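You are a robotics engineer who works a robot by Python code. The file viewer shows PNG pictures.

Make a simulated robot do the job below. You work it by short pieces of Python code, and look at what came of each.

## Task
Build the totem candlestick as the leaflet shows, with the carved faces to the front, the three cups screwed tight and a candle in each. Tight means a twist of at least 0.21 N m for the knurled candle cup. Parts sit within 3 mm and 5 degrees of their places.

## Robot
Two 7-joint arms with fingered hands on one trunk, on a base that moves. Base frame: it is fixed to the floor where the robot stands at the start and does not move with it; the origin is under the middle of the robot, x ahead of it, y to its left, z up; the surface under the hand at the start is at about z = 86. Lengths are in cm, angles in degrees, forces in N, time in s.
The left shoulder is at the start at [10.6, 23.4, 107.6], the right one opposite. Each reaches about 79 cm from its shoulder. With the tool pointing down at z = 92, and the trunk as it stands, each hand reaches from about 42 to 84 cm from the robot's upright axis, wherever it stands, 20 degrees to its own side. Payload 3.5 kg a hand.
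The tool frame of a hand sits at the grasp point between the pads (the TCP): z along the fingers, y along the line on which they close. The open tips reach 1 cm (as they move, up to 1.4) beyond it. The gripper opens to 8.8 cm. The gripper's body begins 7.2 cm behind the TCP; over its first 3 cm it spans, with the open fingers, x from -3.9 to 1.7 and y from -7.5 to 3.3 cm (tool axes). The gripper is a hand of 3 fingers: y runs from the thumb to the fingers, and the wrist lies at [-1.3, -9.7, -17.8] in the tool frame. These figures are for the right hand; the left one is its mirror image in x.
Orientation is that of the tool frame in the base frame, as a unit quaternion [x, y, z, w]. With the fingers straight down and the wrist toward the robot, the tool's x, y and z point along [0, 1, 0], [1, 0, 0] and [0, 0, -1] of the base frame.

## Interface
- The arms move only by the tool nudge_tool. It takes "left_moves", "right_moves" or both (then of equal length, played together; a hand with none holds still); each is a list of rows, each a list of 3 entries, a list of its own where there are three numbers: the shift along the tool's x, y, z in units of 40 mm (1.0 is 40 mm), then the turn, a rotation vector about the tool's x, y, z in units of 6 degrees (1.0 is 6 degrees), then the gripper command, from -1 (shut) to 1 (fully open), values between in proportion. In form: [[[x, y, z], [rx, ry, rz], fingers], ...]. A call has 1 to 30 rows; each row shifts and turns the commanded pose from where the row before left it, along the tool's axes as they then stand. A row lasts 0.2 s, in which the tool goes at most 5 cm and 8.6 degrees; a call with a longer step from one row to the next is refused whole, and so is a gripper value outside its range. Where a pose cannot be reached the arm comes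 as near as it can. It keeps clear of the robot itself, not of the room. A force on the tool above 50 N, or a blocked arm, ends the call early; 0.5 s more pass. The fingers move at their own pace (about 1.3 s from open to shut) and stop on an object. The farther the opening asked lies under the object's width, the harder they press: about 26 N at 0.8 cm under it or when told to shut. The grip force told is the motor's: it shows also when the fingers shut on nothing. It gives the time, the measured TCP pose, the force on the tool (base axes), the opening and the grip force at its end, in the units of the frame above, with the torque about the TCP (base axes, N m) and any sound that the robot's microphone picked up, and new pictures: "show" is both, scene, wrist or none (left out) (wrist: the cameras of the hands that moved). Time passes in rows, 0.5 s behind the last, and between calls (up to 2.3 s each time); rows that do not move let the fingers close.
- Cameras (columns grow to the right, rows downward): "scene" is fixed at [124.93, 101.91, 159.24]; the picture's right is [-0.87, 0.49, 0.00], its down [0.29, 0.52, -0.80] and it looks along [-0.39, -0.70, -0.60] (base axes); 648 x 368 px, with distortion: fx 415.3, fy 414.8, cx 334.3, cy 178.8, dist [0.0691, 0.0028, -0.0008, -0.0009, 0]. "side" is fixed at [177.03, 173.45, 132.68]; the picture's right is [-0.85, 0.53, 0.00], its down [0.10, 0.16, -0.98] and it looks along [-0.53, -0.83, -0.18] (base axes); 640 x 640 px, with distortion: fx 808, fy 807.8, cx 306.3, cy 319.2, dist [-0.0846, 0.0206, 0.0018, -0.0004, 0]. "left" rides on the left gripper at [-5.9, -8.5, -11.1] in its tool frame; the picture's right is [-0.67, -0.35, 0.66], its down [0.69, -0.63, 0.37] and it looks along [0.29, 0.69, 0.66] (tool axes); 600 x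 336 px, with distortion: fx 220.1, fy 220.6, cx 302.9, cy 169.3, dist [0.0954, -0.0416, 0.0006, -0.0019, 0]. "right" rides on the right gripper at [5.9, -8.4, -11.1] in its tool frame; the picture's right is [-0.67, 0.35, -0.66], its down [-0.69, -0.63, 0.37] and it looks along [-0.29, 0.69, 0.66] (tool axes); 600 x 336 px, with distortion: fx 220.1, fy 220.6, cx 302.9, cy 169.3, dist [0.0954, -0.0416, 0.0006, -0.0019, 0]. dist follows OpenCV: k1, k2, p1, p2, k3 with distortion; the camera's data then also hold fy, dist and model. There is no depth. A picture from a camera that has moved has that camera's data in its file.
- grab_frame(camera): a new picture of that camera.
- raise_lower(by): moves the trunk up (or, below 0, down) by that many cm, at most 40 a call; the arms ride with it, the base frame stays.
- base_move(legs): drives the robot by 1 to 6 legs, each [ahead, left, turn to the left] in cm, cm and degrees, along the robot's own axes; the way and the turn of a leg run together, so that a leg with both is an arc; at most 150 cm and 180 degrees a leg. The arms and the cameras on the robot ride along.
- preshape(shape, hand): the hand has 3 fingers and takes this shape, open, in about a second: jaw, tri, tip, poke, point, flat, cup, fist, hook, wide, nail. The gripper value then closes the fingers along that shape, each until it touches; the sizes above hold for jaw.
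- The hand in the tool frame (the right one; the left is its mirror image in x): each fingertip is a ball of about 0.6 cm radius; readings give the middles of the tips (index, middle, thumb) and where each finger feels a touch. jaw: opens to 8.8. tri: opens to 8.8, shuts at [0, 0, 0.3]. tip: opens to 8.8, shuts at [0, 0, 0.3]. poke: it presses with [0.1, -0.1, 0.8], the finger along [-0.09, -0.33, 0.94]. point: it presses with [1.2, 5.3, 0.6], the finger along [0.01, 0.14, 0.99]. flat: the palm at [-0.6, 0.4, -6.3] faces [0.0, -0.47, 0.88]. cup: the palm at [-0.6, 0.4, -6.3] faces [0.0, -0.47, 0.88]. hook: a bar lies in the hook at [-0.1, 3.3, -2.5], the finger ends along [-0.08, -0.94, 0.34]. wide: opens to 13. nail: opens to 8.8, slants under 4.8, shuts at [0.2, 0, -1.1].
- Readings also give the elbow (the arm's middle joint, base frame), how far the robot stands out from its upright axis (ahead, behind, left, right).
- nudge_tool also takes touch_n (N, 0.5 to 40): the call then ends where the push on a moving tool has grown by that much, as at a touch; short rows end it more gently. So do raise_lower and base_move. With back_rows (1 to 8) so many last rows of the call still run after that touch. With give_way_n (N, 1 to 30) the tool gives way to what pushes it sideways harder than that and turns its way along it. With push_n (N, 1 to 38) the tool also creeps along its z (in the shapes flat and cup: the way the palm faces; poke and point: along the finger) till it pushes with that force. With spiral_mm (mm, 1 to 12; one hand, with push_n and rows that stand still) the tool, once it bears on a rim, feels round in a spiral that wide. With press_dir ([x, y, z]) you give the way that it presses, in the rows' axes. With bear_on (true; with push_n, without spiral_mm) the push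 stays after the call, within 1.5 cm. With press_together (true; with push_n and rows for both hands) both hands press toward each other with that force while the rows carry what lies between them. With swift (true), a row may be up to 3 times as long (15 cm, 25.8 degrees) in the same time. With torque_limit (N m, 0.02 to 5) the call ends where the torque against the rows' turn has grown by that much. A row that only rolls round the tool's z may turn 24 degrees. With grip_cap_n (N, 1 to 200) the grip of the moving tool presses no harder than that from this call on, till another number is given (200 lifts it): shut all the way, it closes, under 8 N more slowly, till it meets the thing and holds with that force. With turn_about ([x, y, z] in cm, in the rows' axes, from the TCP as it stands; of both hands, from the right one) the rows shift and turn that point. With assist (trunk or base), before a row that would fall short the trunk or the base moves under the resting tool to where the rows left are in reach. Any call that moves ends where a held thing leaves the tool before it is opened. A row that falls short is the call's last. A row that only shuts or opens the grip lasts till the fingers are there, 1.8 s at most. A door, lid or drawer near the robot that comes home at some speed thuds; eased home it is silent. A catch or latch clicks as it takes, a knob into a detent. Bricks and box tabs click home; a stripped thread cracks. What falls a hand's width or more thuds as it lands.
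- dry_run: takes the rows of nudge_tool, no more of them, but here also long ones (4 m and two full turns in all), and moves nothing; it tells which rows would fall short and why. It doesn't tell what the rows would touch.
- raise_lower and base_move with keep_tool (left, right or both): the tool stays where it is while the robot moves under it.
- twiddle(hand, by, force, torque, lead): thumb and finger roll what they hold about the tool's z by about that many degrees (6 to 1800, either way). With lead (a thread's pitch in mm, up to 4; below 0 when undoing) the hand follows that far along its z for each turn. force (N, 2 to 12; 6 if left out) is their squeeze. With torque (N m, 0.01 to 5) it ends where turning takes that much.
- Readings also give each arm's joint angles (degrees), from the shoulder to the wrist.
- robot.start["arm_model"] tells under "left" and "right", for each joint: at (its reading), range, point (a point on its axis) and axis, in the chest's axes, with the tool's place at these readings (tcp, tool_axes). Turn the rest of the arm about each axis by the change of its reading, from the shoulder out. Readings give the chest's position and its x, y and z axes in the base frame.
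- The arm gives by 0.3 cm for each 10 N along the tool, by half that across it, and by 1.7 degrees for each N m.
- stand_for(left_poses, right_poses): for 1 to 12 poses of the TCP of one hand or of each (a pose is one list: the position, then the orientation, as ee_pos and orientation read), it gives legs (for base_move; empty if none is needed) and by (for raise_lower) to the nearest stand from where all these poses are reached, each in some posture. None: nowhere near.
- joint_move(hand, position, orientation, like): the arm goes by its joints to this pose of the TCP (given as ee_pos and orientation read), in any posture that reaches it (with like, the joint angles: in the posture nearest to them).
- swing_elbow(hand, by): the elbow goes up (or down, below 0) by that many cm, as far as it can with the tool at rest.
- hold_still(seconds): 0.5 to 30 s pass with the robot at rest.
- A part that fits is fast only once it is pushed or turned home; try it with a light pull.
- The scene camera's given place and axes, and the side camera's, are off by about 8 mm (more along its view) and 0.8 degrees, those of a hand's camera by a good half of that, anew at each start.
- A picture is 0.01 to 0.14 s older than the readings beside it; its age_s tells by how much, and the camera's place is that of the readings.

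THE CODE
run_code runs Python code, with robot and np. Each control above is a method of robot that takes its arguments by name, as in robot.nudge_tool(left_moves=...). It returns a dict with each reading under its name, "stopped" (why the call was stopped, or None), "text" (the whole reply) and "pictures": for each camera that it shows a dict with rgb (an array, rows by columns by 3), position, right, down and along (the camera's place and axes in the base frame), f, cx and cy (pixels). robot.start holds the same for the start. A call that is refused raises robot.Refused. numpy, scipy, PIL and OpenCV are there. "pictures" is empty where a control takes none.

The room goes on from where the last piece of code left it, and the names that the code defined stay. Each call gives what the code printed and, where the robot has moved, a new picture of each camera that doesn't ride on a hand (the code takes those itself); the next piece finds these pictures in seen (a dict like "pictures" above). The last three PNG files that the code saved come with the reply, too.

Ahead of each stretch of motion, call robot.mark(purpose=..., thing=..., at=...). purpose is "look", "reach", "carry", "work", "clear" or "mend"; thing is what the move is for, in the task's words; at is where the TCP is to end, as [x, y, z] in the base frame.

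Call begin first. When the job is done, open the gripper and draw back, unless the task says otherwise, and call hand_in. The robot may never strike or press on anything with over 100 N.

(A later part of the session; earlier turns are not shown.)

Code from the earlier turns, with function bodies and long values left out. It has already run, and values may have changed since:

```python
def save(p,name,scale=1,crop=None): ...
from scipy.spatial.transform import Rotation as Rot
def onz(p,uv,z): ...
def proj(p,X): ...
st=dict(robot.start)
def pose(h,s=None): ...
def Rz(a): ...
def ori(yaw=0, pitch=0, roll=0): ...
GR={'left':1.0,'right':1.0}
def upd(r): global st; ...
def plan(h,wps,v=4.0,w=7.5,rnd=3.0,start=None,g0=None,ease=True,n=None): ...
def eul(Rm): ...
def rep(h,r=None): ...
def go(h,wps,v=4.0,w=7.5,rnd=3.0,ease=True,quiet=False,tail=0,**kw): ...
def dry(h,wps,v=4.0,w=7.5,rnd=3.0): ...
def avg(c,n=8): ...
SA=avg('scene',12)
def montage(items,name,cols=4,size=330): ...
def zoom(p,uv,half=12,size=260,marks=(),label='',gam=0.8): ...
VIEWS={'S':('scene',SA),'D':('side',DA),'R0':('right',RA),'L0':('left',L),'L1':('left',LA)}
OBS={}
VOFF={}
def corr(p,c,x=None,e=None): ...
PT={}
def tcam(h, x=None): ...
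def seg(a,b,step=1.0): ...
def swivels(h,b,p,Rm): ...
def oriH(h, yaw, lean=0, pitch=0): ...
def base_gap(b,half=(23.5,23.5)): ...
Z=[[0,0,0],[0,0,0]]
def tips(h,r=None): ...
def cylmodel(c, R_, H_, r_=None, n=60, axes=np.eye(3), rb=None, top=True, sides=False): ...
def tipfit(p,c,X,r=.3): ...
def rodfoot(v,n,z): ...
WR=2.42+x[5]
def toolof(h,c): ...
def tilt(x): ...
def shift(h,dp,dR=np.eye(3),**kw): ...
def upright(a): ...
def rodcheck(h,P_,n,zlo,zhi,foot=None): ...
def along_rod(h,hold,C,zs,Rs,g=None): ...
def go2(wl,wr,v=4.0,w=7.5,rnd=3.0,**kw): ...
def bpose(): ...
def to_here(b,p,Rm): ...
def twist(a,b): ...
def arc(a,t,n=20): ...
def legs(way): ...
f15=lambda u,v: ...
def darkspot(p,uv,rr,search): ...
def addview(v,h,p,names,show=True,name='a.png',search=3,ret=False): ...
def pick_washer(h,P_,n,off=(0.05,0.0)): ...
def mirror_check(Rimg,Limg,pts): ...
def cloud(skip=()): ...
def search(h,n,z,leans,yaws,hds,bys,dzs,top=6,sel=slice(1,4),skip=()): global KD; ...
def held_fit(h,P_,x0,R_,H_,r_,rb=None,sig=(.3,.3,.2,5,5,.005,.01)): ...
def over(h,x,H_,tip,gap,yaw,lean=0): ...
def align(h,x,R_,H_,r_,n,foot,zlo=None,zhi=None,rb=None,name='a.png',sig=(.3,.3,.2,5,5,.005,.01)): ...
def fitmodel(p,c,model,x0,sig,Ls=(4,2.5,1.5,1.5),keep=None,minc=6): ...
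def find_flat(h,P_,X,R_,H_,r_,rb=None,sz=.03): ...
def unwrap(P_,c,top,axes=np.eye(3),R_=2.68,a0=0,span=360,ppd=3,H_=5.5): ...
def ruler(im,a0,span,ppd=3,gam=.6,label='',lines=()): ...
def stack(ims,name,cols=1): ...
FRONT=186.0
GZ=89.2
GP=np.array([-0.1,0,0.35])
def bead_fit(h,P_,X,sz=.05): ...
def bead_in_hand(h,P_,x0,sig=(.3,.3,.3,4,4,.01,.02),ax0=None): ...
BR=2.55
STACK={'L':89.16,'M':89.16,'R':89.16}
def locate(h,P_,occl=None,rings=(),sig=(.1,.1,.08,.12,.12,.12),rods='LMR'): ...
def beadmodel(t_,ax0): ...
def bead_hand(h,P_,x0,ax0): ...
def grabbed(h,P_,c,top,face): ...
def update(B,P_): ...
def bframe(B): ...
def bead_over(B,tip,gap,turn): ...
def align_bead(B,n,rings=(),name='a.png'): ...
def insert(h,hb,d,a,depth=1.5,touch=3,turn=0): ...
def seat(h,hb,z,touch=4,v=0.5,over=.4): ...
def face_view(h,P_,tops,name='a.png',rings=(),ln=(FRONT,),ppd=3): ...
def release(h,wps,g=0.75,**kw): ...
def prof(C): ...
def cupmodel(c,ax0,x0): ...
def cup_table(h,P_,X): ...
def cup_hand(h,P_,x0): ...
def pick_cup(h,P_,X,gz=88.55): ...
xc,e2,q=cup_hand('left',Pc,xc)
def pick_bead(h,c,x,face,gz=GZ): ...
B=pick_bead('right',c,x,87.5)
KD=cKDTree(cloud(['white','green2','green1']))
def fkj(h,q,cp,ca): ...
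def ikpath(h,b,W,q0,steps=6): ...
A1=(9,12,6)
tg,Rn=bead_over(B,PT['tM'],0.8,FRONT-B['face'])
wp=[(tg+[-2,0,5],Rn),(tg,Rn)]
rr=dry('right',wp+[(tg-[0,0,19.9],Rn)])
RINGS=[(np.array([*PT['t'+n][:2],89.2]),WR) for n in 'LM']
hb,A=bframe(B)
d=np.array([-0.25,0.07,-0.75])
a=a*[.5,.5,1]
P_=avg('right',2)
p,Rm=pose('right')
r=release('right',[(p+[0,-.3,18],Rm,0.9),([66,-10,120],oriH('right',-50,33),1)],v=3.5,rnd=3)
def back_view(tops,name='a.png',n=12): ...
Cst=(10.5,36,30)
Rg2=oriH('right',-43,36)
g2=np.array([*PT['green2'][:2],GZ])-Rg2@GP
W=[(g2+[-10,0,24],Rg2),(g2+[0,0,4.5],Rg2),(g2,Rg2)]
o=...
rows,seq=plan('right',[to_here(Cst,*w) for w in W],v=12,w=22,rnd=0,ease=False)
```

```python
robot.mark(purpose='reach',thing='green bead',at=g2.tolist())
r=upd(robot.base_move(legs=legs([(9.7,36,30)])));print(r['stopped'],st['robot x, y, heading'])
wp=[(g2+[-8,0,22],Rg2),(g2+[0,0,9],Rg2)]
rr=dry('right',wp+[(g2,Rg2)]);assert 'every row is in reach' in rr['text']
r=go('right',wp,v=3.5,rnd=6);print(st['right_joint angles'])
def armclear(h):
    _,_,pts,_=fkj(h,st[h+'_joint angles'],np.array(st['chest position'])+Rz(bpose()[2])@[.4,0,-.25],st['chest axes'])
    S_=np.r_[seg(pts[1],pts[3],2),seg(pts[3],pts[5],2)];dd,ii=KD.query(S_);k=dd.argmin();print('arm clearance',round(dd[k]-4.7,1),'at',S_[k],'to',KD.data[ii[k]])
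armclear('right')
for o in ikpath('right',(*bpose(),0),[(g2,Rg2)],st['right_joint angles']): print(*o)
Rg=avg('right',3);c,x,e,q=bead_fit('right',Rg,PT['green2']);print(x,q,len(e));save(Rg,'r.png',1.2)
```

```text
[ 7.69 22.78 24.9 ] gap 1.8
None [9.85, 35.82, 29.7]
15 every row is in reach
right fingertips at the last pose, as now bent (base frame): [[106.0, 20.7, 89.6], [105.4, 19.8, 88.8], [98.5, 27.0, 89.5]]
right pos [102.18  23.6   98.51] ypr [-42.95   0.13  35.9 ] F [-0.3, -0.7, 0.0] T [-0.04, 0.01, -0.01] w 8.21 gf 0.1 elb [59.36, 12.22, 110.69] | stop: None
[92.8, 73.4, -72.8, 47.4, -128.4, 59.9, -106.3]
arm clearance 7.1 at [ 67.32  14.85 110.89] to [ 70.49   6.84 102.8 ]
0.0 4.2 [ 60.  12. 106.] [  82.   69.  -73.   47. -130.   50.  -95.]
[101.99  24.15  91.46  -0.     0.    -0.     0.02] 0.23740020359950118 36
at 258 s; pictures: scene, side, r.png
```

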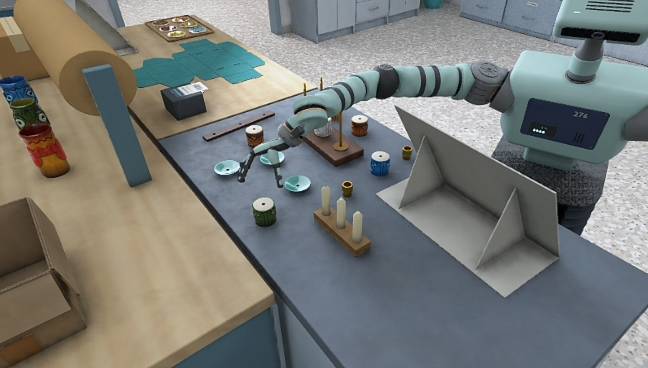

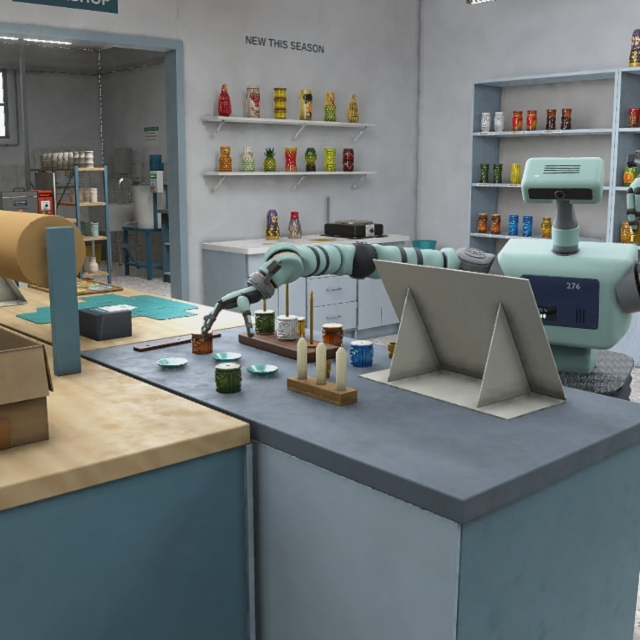

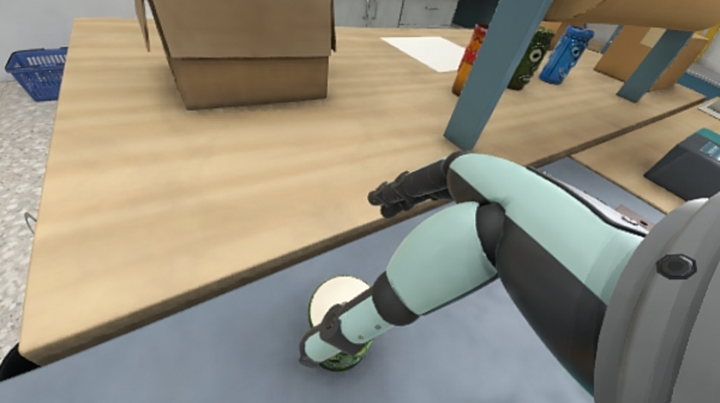

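```python
def pick_bead2(h,X,face,gz=GZ,via=()):
    p,Rm=pose(h);gp=GP*[1 if h=='right' else -1,1,1]
    if via is not None:
        Rw=via[-1][1] if via else Rm;tg=np.array([X[0],X[1],gz])-Rw@gp
        r=go(h,list(via)+[(tg+[0,0,3.5],Rw,1),(tg,Rw,1)],v=3,rnd=[5]*len(via)+[1.5]);assert not r['stopped']
    Pa=avg(h,3);ca,xa,e,q=bead_fit(h,Pa,np.array([X[0],X[1],91.45]));pt,Rt=toolof(h,ca);p,Rm=pose(h)
    dp=np.array([xa[0],xa[1],gz])-(pt+Rt@gp);print('centre by',dp,q,len(e));assert np.linalg.norm(dp[:2])<1.0 and len(e)>50
    rows=[[(Rm.T@dp/4).tolist(),[0,0,0],0.7],Z+[0.6]] if np.linalg.norm(dp[:2])>.15 else []
    r=upd(robot.nudge_tool(**{h+'_moves':rows+[Z+[-1]]},grip_cap_n=15));GR[h]=-1;rep(h,r);print(r.get(h+'_touch'))
    Pb=avg(h,3);cb,xb,e,q=bead_fit(h,Pb,xa[:3]);print(xa,xb,q)
    d=cb['position']-xb[:3];a0=round(np.degrees(np.arctan2(d[1],d[0]))%360)
    X1=onz(ca,proj(ca,xa[:3])[0],91.45);X2=onz(cb,proj(cb,xb[:3])[0],91.45)
    u1=unwrap(Pa,ca,X1,a0=a0,span=150)[0];u2=unwrap(Pb,cb,X2,a0=a0,span=150)[0]
    from scipy.ndimage import gaussian_filter as gf
    g1=u1.mean(2);g2=u2.mean(2);g1=gf(g1,2)-gf(g1,12);g2=gf(g2,2)-gf(g2,12);sc=[];lo=75 if h=='right' else 285
    for s in range(-24,25):
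        a_=g1[60:320,lo:lo+90];b_=g2[60:320,lo+s:lo+90+s];sc.append((a_*b_).sum()/np.sqrt((a_*a_).sum()*(b_*b_).sum()))
    turn=(np.argmax(sc)-24)/3;print('turned by',round(turn,1),'corr',round(max(sc),2))
    B=grabbed(h,Pb,cb,X2,face+(turn if max(sc)>.5 else 0))
    stack([ruler(u1,a0,150,gam=.7),ruler(u2,a0,150,gam=.7),zoom(Pb,proj(cb,xb[:3]-[0,0,2])[0],70,374,[bead_hand(h,Pb,B['x0'],B['ax0'])[1]],gam=.7)],'b.png',3)
    return B
B=pick_bead2('right',PT['green2'],166);armclear('right')
tg,Rn=bead_over(B,PT['tL'],0.8,FRONT-B['face']);print(tg,eul(Rn))
p,Rm=pose('right')
W=[(p+[-2,-1,20],Rm),(tg+[2,2,4],Rn),(tg,Rn),(tg-[0,0,14.4],Rn)]
for o in ikpath('right',(*bpose(),0),W,st['right_joint angles']): print(*o)
rr=dry('right',W,v=8,w=15)
```

```text
right pos [102.06  23.34  89.48] ypr [-42.92   0.03  35.95] F [0.0, -1.1, 0.0] T [0.0, 0.03, 0.0] w 8.21 gf 0.0 elb [59.93, 11.99, 106.54] | stop: None
centre by [-0.14  0.05  0.01] 0.09231086468676705 109
right pos [102.06  23.32  89.51] ypr [-42.92   0.03  35.95] F [0.0, 0.4, -0.1] T [-0.01, 0.0, 0.01] w 5.38 gf 15.1 elb [59.78, 11.83, 106.53] | stop: None
[[0.57, 3.01, -1.68], [-0.9, 2.96, 0.42], [-0.02, -2.38, 0.26]]
[101.98  23.45  91.42  -0.    -0.    -0.04   0.01] [102.3   23.17  91.4   -0.     0.    -0.04   0.01] 0.06803970166532874
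turned by 0.0 corr 0.25
on table [ 1.17  0.23 -1.47] fit [ 1.21  0.17 -1.54  0.31  0.07] 0.14514649858386625 99
arm clearance 4.0 at [ 67.43  14.53 105.57] to [ 70.49   6.84 102.8 ]
[ 70.25   6.85 107.21] [-22.95   0.11  35.8 ]
0.0 10.0 [ 59.  12. 115.] [ 105.   76.  -74.   46. -130.   73. -117.]
0.0 16.8 [ 33.  -8. 116.] [ 103.  141.  -75.  112.  -97.   67. -134.]
1.5 14.5 [ 31.  -9. 114.] [ 108.  145.  -84.  117.  -97.   62. -135.]
0.9 10.0 [ 31.  -9. 114.] [ 104.  145. -110.  123. -109.   30. -116.]
10 right hand would fall short: row 8, 9, 10 (row 8: joint 2 at its end (1 is at the shoulder); short by 1.2 cm and 0.0 degrees; another posture of the arm reaches the last pose; with assist the robot looks for a place from which the rows are in reach)
right fingertips at the last pose, as now bent (base frame): [[73.8, 6.1, 92.6], [73.1, 5.0, 92.0], [67.8, 8.0, 92.5]]
at 261 s; pictures: scene, side, b.png
```

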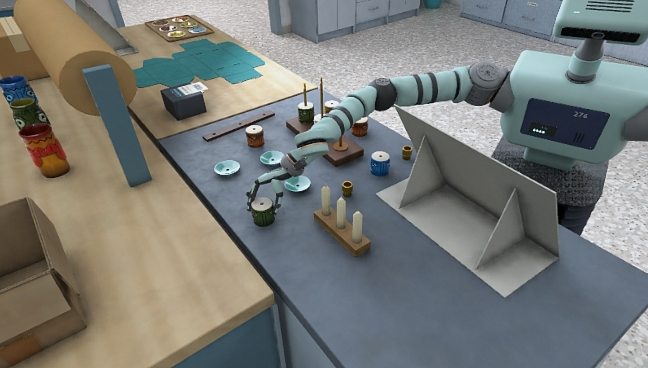

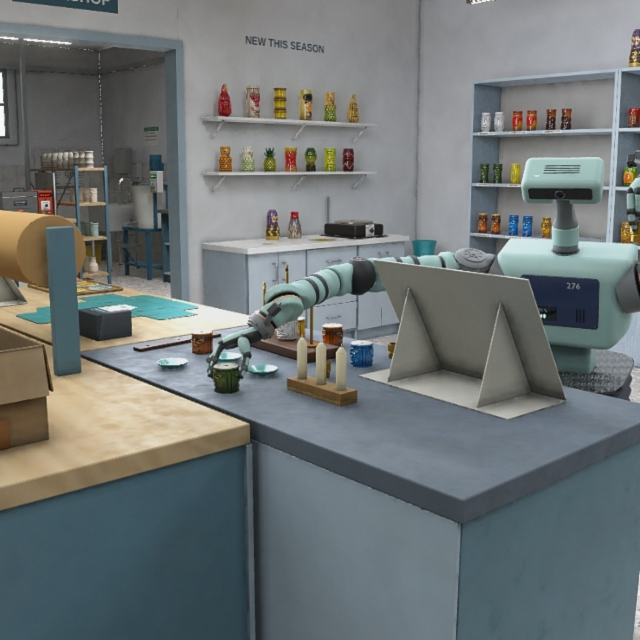

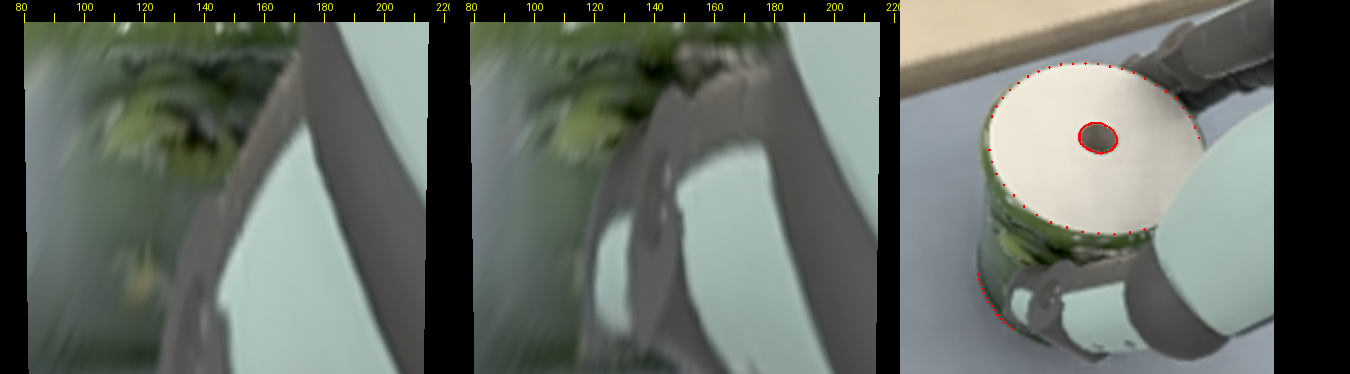

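```python
S3=corr(avg('scene',12),'scene');Sc=corr(SA,'scene')
X2=onz(S3,darkspot(S3,proj(S3,[102.4,23.3,91.45])[0],1.4,2),91.45);X1=onz(Sc,OBS[('S','green2')],91.45);print(X1,X2)
ims=[ruler(unwrap(Sc,Sc,X1,a0=70,span=140)[0],70,140,label='before',lines=[67.3,84.7]),ruler(unwrap(S3,S3,X2,a0=70,span=140)[0],70,140,label='after',lines=[67.3,84.7])]
stack(ims,'a.png',2)
ims=[]
for n,v in [('blue','R0'),('blue','L10'),('brown1','L0'),('brown1','L10'),('yellow','R10'),('yellow','L10'),('brown2','R9'),('brown2','R10'),('yellow','R0')]:
    h_,P_=VIEWS[v];c_=corr(P_,h_,e=VOFF[v]);X=onz(c_,OBS[(v,n)],91.45);d=c_['position']-X;a0=round(np.degrees(np.arctan2(d[1],d[0]))%360)
    ims.append(ruler(unwrap(P_,c_,X,a0=a0,span=150)[0],a0,150,label=n+' '+v))
stack(ims,'b.png',3)
```

```text
[102.16  23.44  91.45] [102.49  23.17  91.45]
at 261 s; pictures: a.png, b.png
```

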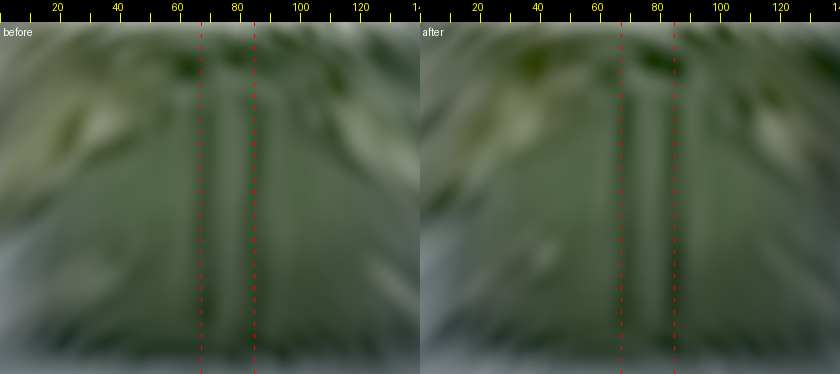

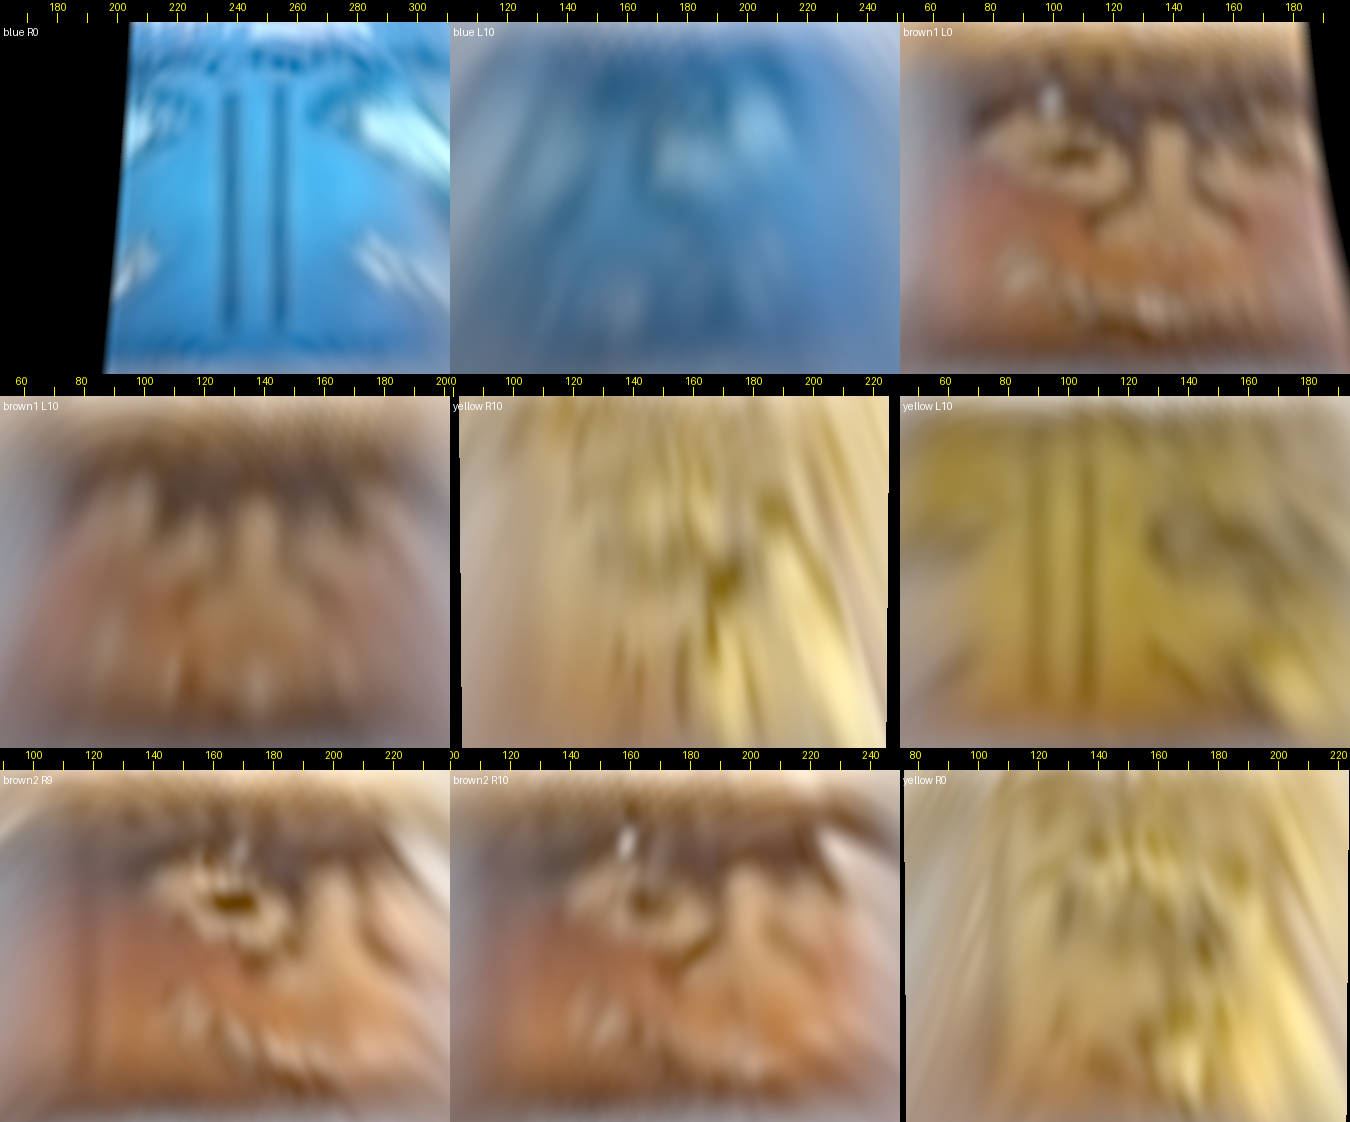

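```python
robot.mark(purpose='carry',thing='green bead',at=(tg-[0,0,14.4]).tolist())
p,Rm=pose('right')
r=go('right',[(p+[-2,-1,14],Rm),([82,24,118],Rz(8)@Rm)],v=3.5,rnd=8);armclear('right')
A2=(19.5,-3,8)
r=upd(robot.base_move(legs=legs([(12,8,10),A2])));print(r['stopped'],st['robot x, y, heading']);rep('right');rep('left')
update(B,avg('right',2))
tg,Rn=bead_over(B,PT['tL'],0.8,FRONT-B['face']);print(tg,eul(Rn))
p,Rm=pose('right')
wp=[([tg[0]+1,tg[1]-2,116.5],Rn),(tg,Rn)]
rr=dry('right',wp+[(tg-[0,0,14.4],Rn)]);assert 'every row is in reach' in rr['text']
r=go('right',wp,v=3.5,rnd=4)
d,a,P_=align_bead(B,'L',[(np.array([*PT['tL'][:2],89.2]),WR),(PT['blue'],BR)])
```

```text
right pos [ 81.79  23.78 118.22] ypr [-34.84  -0.1   36.06] F [1.0, -0.1, -0.8] T [0.01, 0.0, 0.01] w 5.3 gf 14.9 elb [50.32, 1.03, 117.78] | stop: None
arm clearance 16.4 at [ 65.17  17.37 130.05] to [ 67.7   28.57 112.41]
[ -7.46 -27.01 -19.7 ] gap 1.7
[  5.69 -12.04  -2.  ] gap 4.4
None [19.3, -2.09, 8.1]
right pos [ 81.85 -40.19 118.03] ypr [-56.67  -0.24  36.19] F [0.5, 0.0, -1.6] T [0.01, 0.0, -0.05] w 5.22 gf 15.1 elb [44.16, -49.62, 118.23] | stop: None
left pos [ 63.58  24.45 122.16] ypr [-9.82 -0.35  0.3 ] F [-0.2, 0.0, -1.3] T [-0.02, 0.02, -0.01] w 2.34 gf 11.9 elb [41.13, 45.39, 121.43] | stop: None
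moved in hand [-0.08  0.03 -0.05  0.76 -1.43] 0.11 90
[ 70.22   6.91 107.23] [-22.95  -0.43  34.27]
19 every row is in reach
right fingertips at the last pose, as now bent (base frame): [[73.5, 6.1, 92.6], [73.0, 5.1, 92.0], [67.6, 8.0, 92.6]]
right pos [ 70.22   6.91 107.01] ypr [-22.73  -0.17  34.2 ] F [0.0, -0.1, -1.0] T [0.02, 0.02, -0.01] w 5.27 gf 15.2 elb [61.04, -28.0, 119.51] | stop: None
moved in hand [-0.08  0.05 -0.02  0.82 -0.51] 0.11 98
locate [-0.06 -0.03 -0.02 -0.02  0.02  0.02] q 0.07 7 / 7
offset [ 0.07 -0.06 -0.61] by map [ 0.14 -0.03 -0.59] axis [0.01 0.01 1.  ] face 186.1
at 272 s; pictures: scene, side, a.png
```

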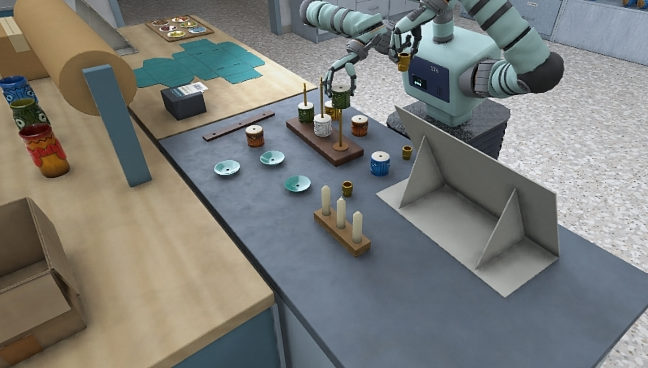

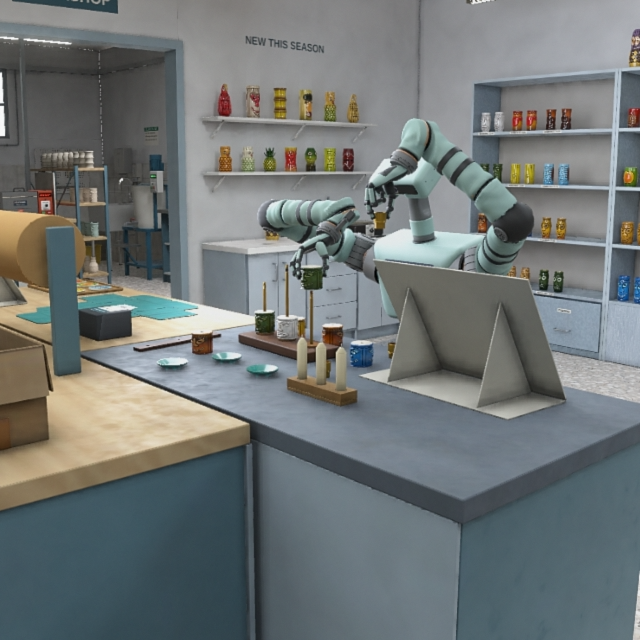

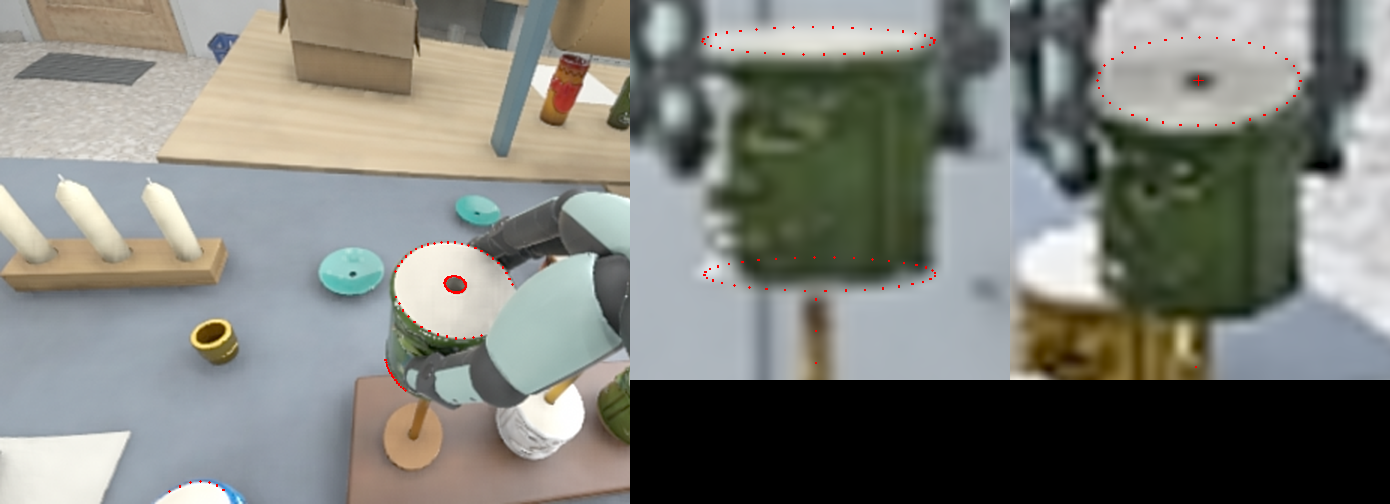

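```python
def slide_on(B,d,a,zseat,turn=0):
    h=B['h'];hb,A=bframe(B)
    r=insert(h,hb,d,a,turn=turn)
    if r['stopped']: return False
    p,Rm=pose(h);dz=zseat-(p+Rm@hb)[2]
    if dz<-3.5:
        r=go(h,[(p+[0,0,dz+1.2],Rm)],v=1.5,touch_n=6,quiet=True)
        if r['stopped']: rep(h,r);return False
    r=seat(h,hb,zseat);p,Rm=pose(h);print('bottom',p+Rm@hb)
    return abs((p+Rm@hb)[2]-zseat)<.4
ok=slide_on(B,np.array([.09,-.05,-.6]),a,89.3);print(ok)
P_=avg('right',2);update(B,P_);save(P_,'r.png',1.2)
```

```text
right pos [ 70.03   6.85 105.01] ypr [-22.79   0.11  34.88] F [0.1, -0.7, -1.0] T [0.0, 0.01, 0.03] w 5.27 gf 15.6 elb [60.58, -28.17, 119.22] | stop: None
right pos [70.31  6.73 93.09] ypr [-22.73   0.23  34.8 ] F [-1.0, 0.6, -1.2] T [0.03, -0.01, 0.0] w 5.25 gf 15.1 elb [61.92, -26.3, 117.35] | stop: stopped in row 5 (right hand): the force on the tool changed by as much as was asked; the commanded pose now lies on the row's line, as far along as the tool got
bottom [70.57  6.67 89.44]
True
moved in hand [-0.08  0.04 -0.04  1.21 -0.81] 0.19 83
at 280 s; pictures: scene, side, r.png
```

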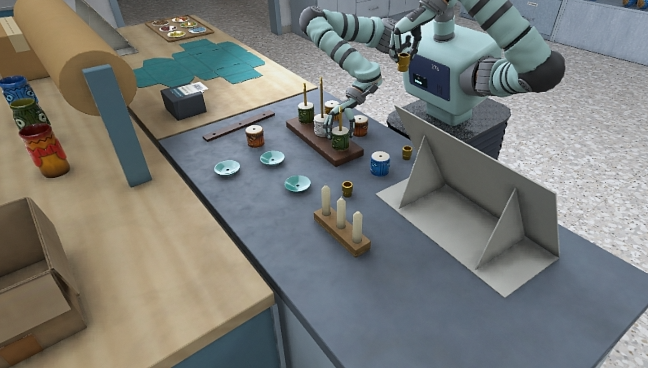

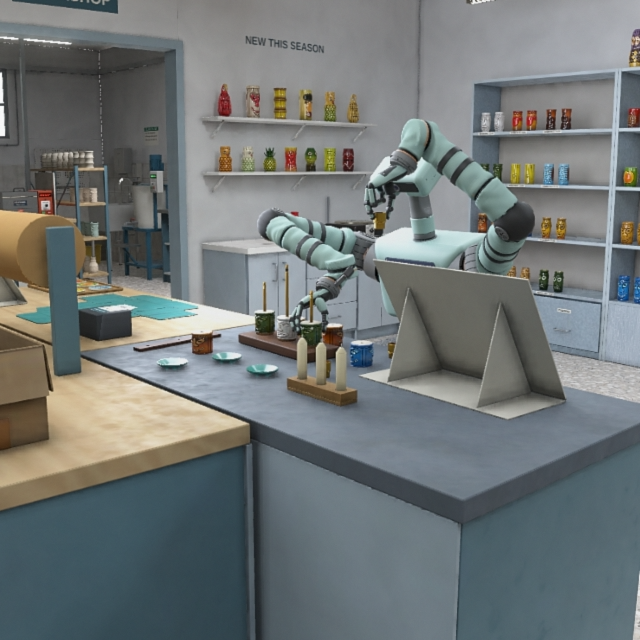

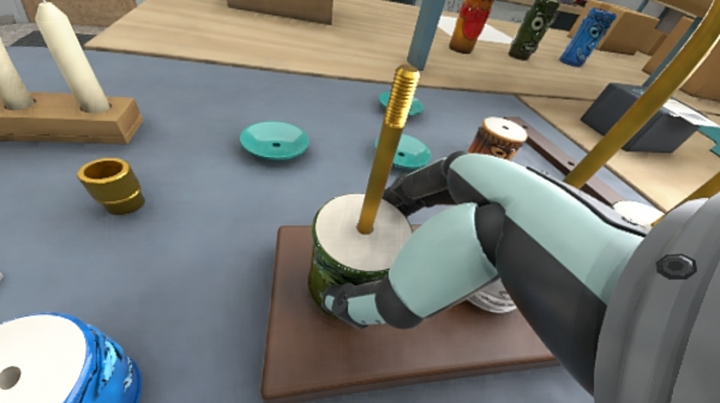

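```python
p,Rm=pose('right');STACK['L']=94.75
u=PT['bar1']-PT['bar3'];u[2]=0;u/=np.linalg.norm(u);bth=np.degrees(np.arctan2(u[1],u[0]));print(bth,PT['bar1'],PT['bar2'],PT['bar3'])
Rb_=ori(bth-90);gb=PT['bar2']-3.6*u;gb[2]=86.9
robot.mark(purpose='reach',thing='crossbar',at=gb.tolist())
W=[(p+[0,-.3,19],Rm,0.9),([84,-21,112],oriH('right',-60,10),0.4),(gb+[0,0,4],Rb_,0.15)]
for o in ikpath('right',(*bpose(),0),[w[:2] for w in W]+[(gb,Rb_)],st['right_joint angles']): print(*o)
rr=dry('right',W+[(gb,Rb_)],v=8,w=15);assert 'every row is in reach' in rr['text']
r=release('right',W,v=3.8,rnd=[2.5,7])
Rg=avg('right',3);save(Rg,'r.png',1.5)
back_view({'green2':np.array([*PT['tL'][:2],94.75]),'white':np.array([*PT['tM'][:2],94.75])})
```

```text
13.16024785038704 [101.85 -23.66  86.94] [ 92.1  -25.96  86.94] [ 82.37 -28.21  86.93]
0.0 18.2 [ 57. -29. 127.] [ 137.   52.  -84.  112. -131.   95.  -72.]
0.0 19.6 [ 55. -34. 127.] [ 142.   63. -111.   83. -128.  115. -109.]
0.0 8.3 [ 61. -32. 116.] [ 116.   54. -113.   67. -128.  107.  -95.]
0.0 6.7 [ 62. -32. 114.] [ 111.   52. -111.   67. -128.  104.  -91.]
11 every row is in reach
right fingertips at the last pose, as now bent (base frame): [[89.6, -30.0, 86.3], [88.3, -30.1, 86.4], [87.8, -24.1, 86.6]]
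right pos [ 88.5  -26.44  90.6 ] ypr [-76.67  -0.13  -0.1 ] F [-0.5, -0.1, 0.6] T [-0.01, 0.01, 0.0] w 5.11 gf 0.0 elb [60.85, -32.15, 116.4] | stop: None
at 286 s; pictures: scene, side, r.png, a.png
```

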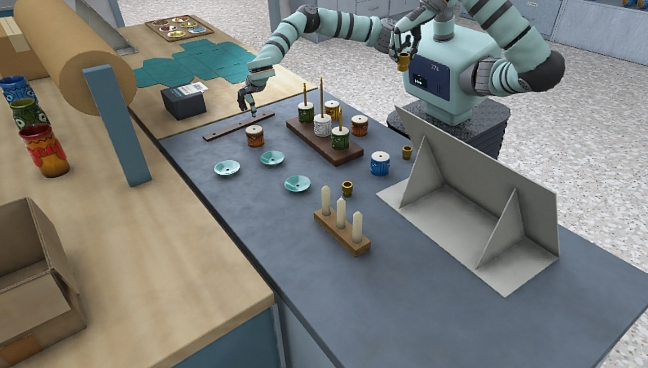

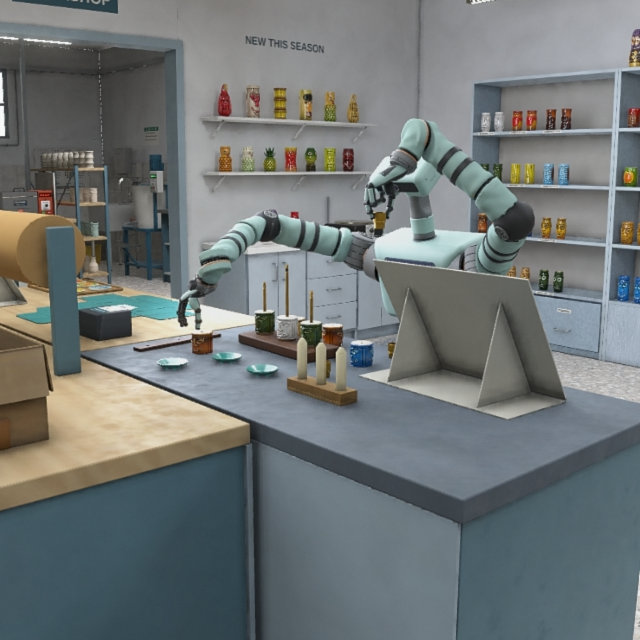

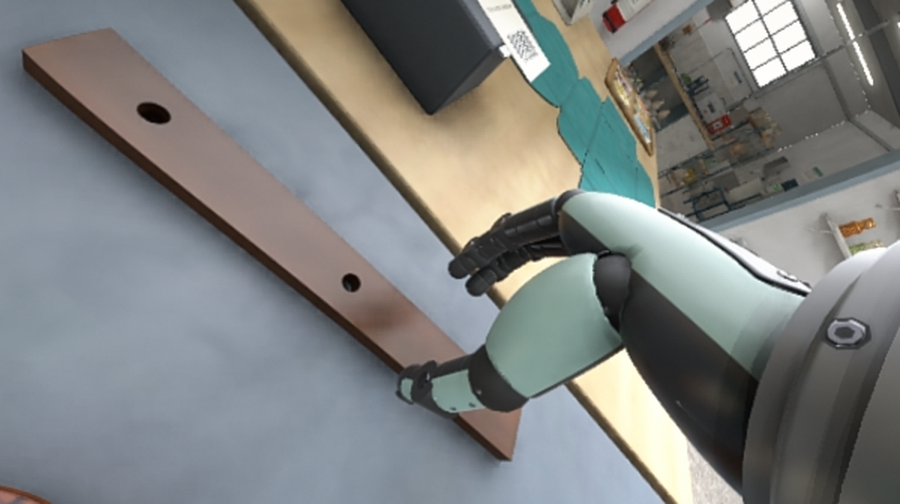

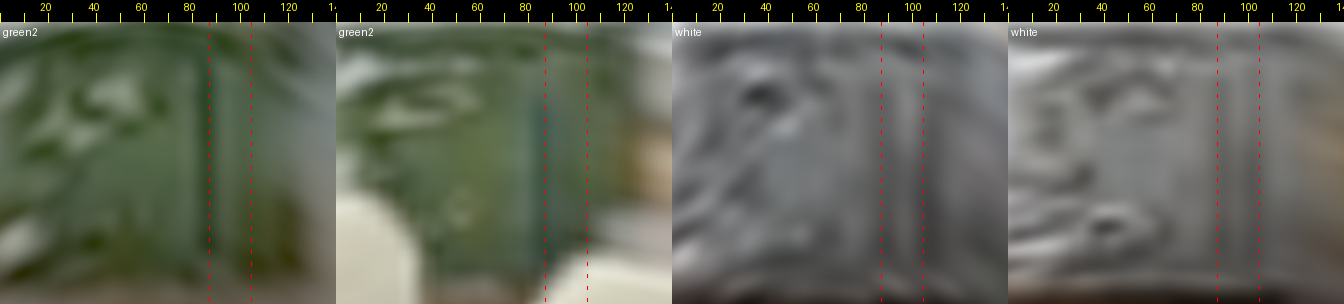

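```python
def barmodel(ax0,dims=None):
    th=np.linspace(0,2*np.pi,24,endpoint=False)
    def m(x):
        hl,hw,tk,hr=x[6:10] if dims is None else dims
        A=ax0@Rot.from_rotvec(np.radians(x[3:6])).as_matrix();P=[];T=[]
        for c0 in (0,10):
            P.append(np.c_[c0+hr*np.cos(th),hr*np.sin(th),0*th]);T.append(np.c_[-np.sin(th),np.cos(th),0*th])
        s=np.linspace(-1.5,12,28);e1=np.tile([1.,0,0],(len(s),1))
        for y,z in [(-hw,0),(hw,0),(hw,-tk)]: P.append(np.c_[s,y+0*s,z+0*s]);T.append(e1)
        w=np.linspace(-1,1,6);P.append(np.c_[hl+0*w,w,0*w]);T.append(np.tile([0,1.,0],(6,1)))
        return np.concatenate(P)@A.T+x[:3],np.concatenate(T)@A.T
    return m
c=corr(Rg,'right');m=barmodel(Rz(bth))
x,e,q=fitmodel(Rg,c,m,[*PT['bar2'],0,0,0,12.6,1.4,.9,.45],[.3,.3,.04,.02,.02,1,.5,.2,.15,.05],Ls=(5,3,2,1.5));print(x,q,len(e));BD=x[6:10].copy()
im=zoom(Rg,(180,168),170,700,[proj(c,m(x)[0])],gam=.6)
assert q<.3
pt,Rt=toolof('right',c);p,Rm=pose('right');th_=bth+x[5];u=Rz(th_)@[1,0,0]
dR=ori(th_-90,0.3)@Rt.T;g=x[:3]-3.6*u;dp=np.array([g[0],g[1],87.25])-pt;print(dp,th_)
r=go('right',[(p+dp+[0,0,1.5],dR@Rm,0.0),(p+dp,dR@Rm,-0.05)],v=1.2,rnd=.8)
r=upd(robot.nudge_tool(right_moves=[Z+[-0.1]]*5,push_n=2.5));rep('right',r);tips('right',r)
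r=upd(robot.nudge_tool(right_moves=[Z+[-1]],grip_cap_n=12));GR['right']=-1;rep('right',r);tips('right',r)
Pb=avg('right',3);cb=corr(Pb,'right');m=barmodel(Rz(th_),BD)
xb,e,q=fitmodel(Pb,cb,m,[*x[:3],0,0,0],[.3,.3,.1,3,1,2],Ls=(5,3,2,1.5));print(xb,q,len(e))
montage([im,zoom(Pb,(180,168),170,700,[proj(cb,m(xb)[0])],gam=.6)],'a.png',2,700)
```

```text
[ 92.   -25.71  86.99  -0.    -0.    -0.08  12.6    1.6    0.01   0.47] 0.05140546013374367 132
[ 0.14 -0.16 -3.38] 13.080283228178809
right pos [ 88.76 -26.68  87.38] ypr [-77.14   0.25   0.2 ] F [-0.5, -1.5, 1.0] T [0.0, 0.02, 0.01] w 4.12 gf 0.1 elb [61.26, -32.24, 114.12] | stop: None
right pos [ 88.59 -26.71  86.88] ypr [-77.14   0.38   0.3 ] F [0.5, -0.5, 1.1] T [-0.01, -0.02, 0.0] w 3.95 gf 0.0 elb [61.57, -32.11, 113.9] | stop: None
tips tool [[0.45, 2.62, 0.4], [-0.93, 2.59, 0.3], [-0.01, -2.55, 0.31]] base [[89.61, -29.17, 86.5], [88.26, -29.44, 86.59], [88.01, -24.23, 86.55]]
touch tool [[0.83, 2.72, 1.03], [-0.81, 2.48, 0.96], [0.37, -2.98, 1.08]] base [[90.01, -29.18, 85.87], [88.36, -29.31, 85.93], [88.29, -23.73, 85.78]]
right pos [ 88.59 -26.75  86.93] ypr [-77.14   0.38   0.3 ] F [0.0, -0.5, 3.4] T [-0.09, -0.03, -0.02] w 2.56 gf 3.8 elb [61.46, -32.22, 114.16] | stop: None
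tips tool [[0.57, 2.01, 0.35], [-0.94, 2.02, 0.41], [0.03, -2.23, 0.33]] base [[89.6, -28.58, 86.6], [88.13, -28.93, 86.53], [88.13, -24.57, 86.59]]
touch tool [[0.69, 2.06, 0.92], [-0.92, 1.49, 0.35], [0.05, -1.71, 0.33]] base [[89.73, -28.61, 86.03], [88.03, -28.41, 86.59], [88.26, -25.07, 86.59]]
[ 91.93 -25.85  87.03   0.02   0.05  -0.14] 0.05443559306929779 130
at 289 s; pictures: scene, side, a.png
```

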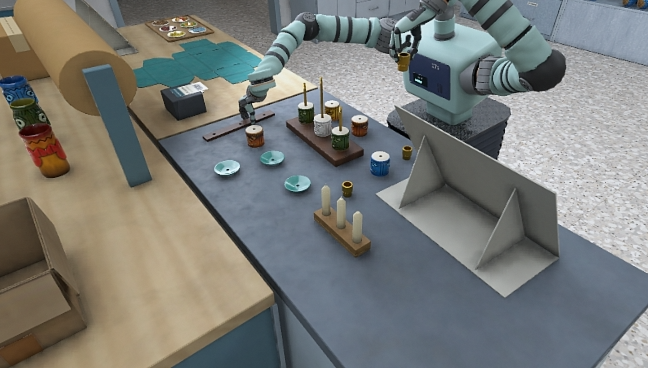

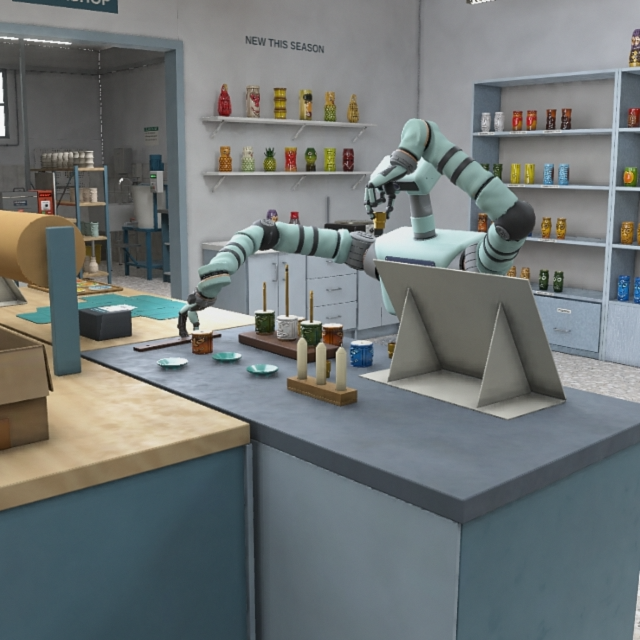

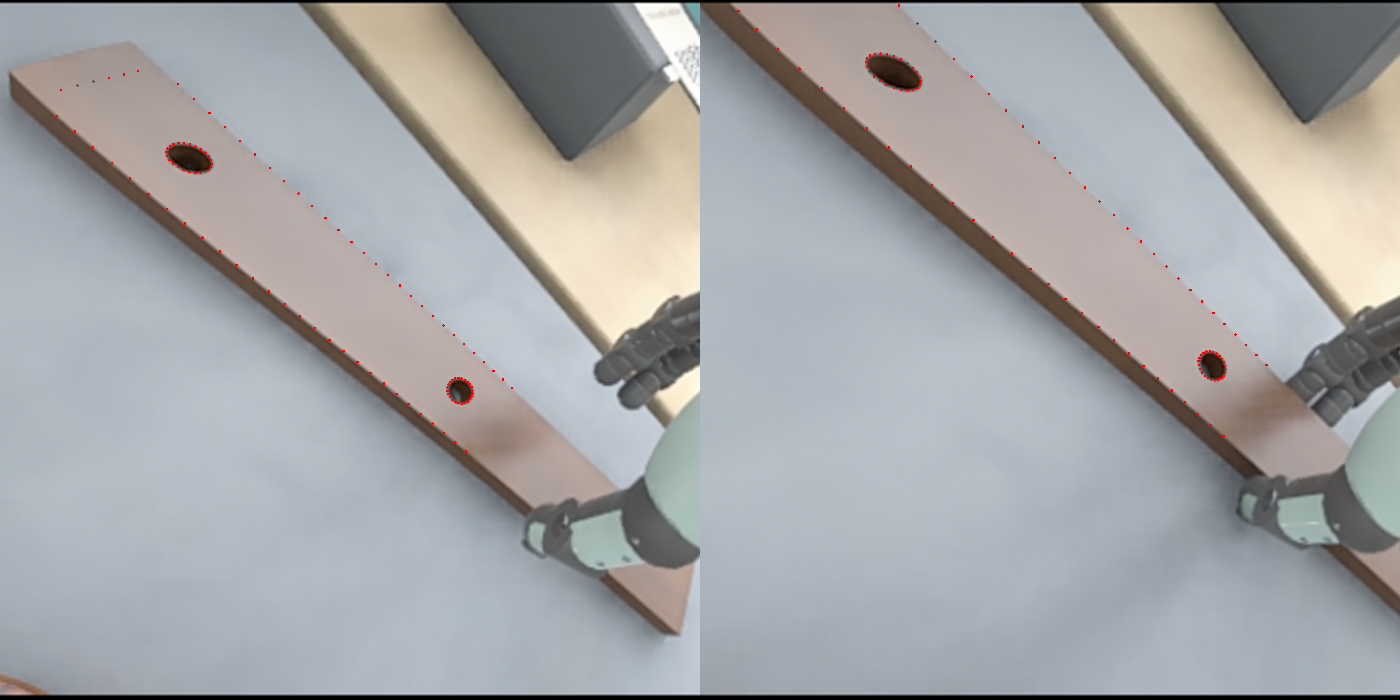

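```python
robot.mark(purpose='carry',thing='crossbar',at=[71.9,-6.8,95.7])
r=upd(robot.nudge_tool(right_moves=[[[0,0,-0.16/4],[0,0,0],-1],Z+[-1],Z+[-1],Z+[-1]],grip_cap_n=14));rep('right',r);tips('right',r)
assert st['right_gripper_force']>8
r=shift('right',[0,0,3],v=1.0);tips('right',r)
tr=tcam('right');pt,Rt=toolof('right',cb);axb=Rt.T@Rz(th_);BD[0]=13.5
mb=barmodel(axb,BD);Pc=avg('right',3)
xh,e,q=fitmodel(Pc,tr,mb,[*(Rt.T@(xb[:3]-pt)),0,0,0],[.3,.3,.3,3,3,3],Ls=(6,3,2,1.5));print(Rt.T@(xb[:3]-pt),xh,q,len(e))
montage([zoom(Pc,(180,168),170,600,[proj(tr,mb(xh)[0])],gam=.6)],'a.png',1,600)
```

```text
right pos [ 88.59 -26.76  86.87] ypr [-77.14   0.25   0.2 ] F [-0.2, -0.4, -0.1] T [-0.02, 0.0, 0.01] w 2.52 gf 13.5 elb [61.52, -32.33, 113.92] | stop: None
tips tool [[0.57, 1.77, 0.29], [-0.9, 1.91, 0.33], [-0.02, -2.06, 0.23]] base [[89.54, -28.36, 86.59], [88.14, -28.82, 86.55], [88.11, -24.76, 86.63]]
touch tool [[0.6, 1.54, 0.38], [-0.88, 1.54, 0.26], [0.03, -1.69, 0.28]] base [[89.52, -28.13, 86.5], [88.08, -28.46, 86.61], [88.24, -25.11, 86.58]]
right pos [ 88.49 -26.61  90.04] ypr [-77.14   0.25   0.2 ] F [-0.1, -0.2, -0.9] T [-0.02, 0.01, 0.02] w 2.52 gf 13.8 elb [61.11, -32.36, 115.33] | stop: None
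tips tool [[0.57, 1.77, 0.29], [-0.9, 1.91, 0.33], [-0.02, -2.06, 0.23]] base [[89.44, -28.21, 89.76], [88.04, -28.67, 89.72], [88.01, -24.61, 89.8]]
touch tool [[0.65, 1.48, 0.34], [-0.85, 1.46, 0.27], [0.0, -1.73, 0.27]] base [[89.45, -27.91, 89.71], [87.99, -28.22, 89.77], [88.11, -24.92, 89.76]]
[ 3.56 -0.17  0.03] [ 3.67 -0.49 -0.13  2.16  2.56  0.23] 0.05016579713553031 104
at 292 s; pictures: scene, side, a.png
```

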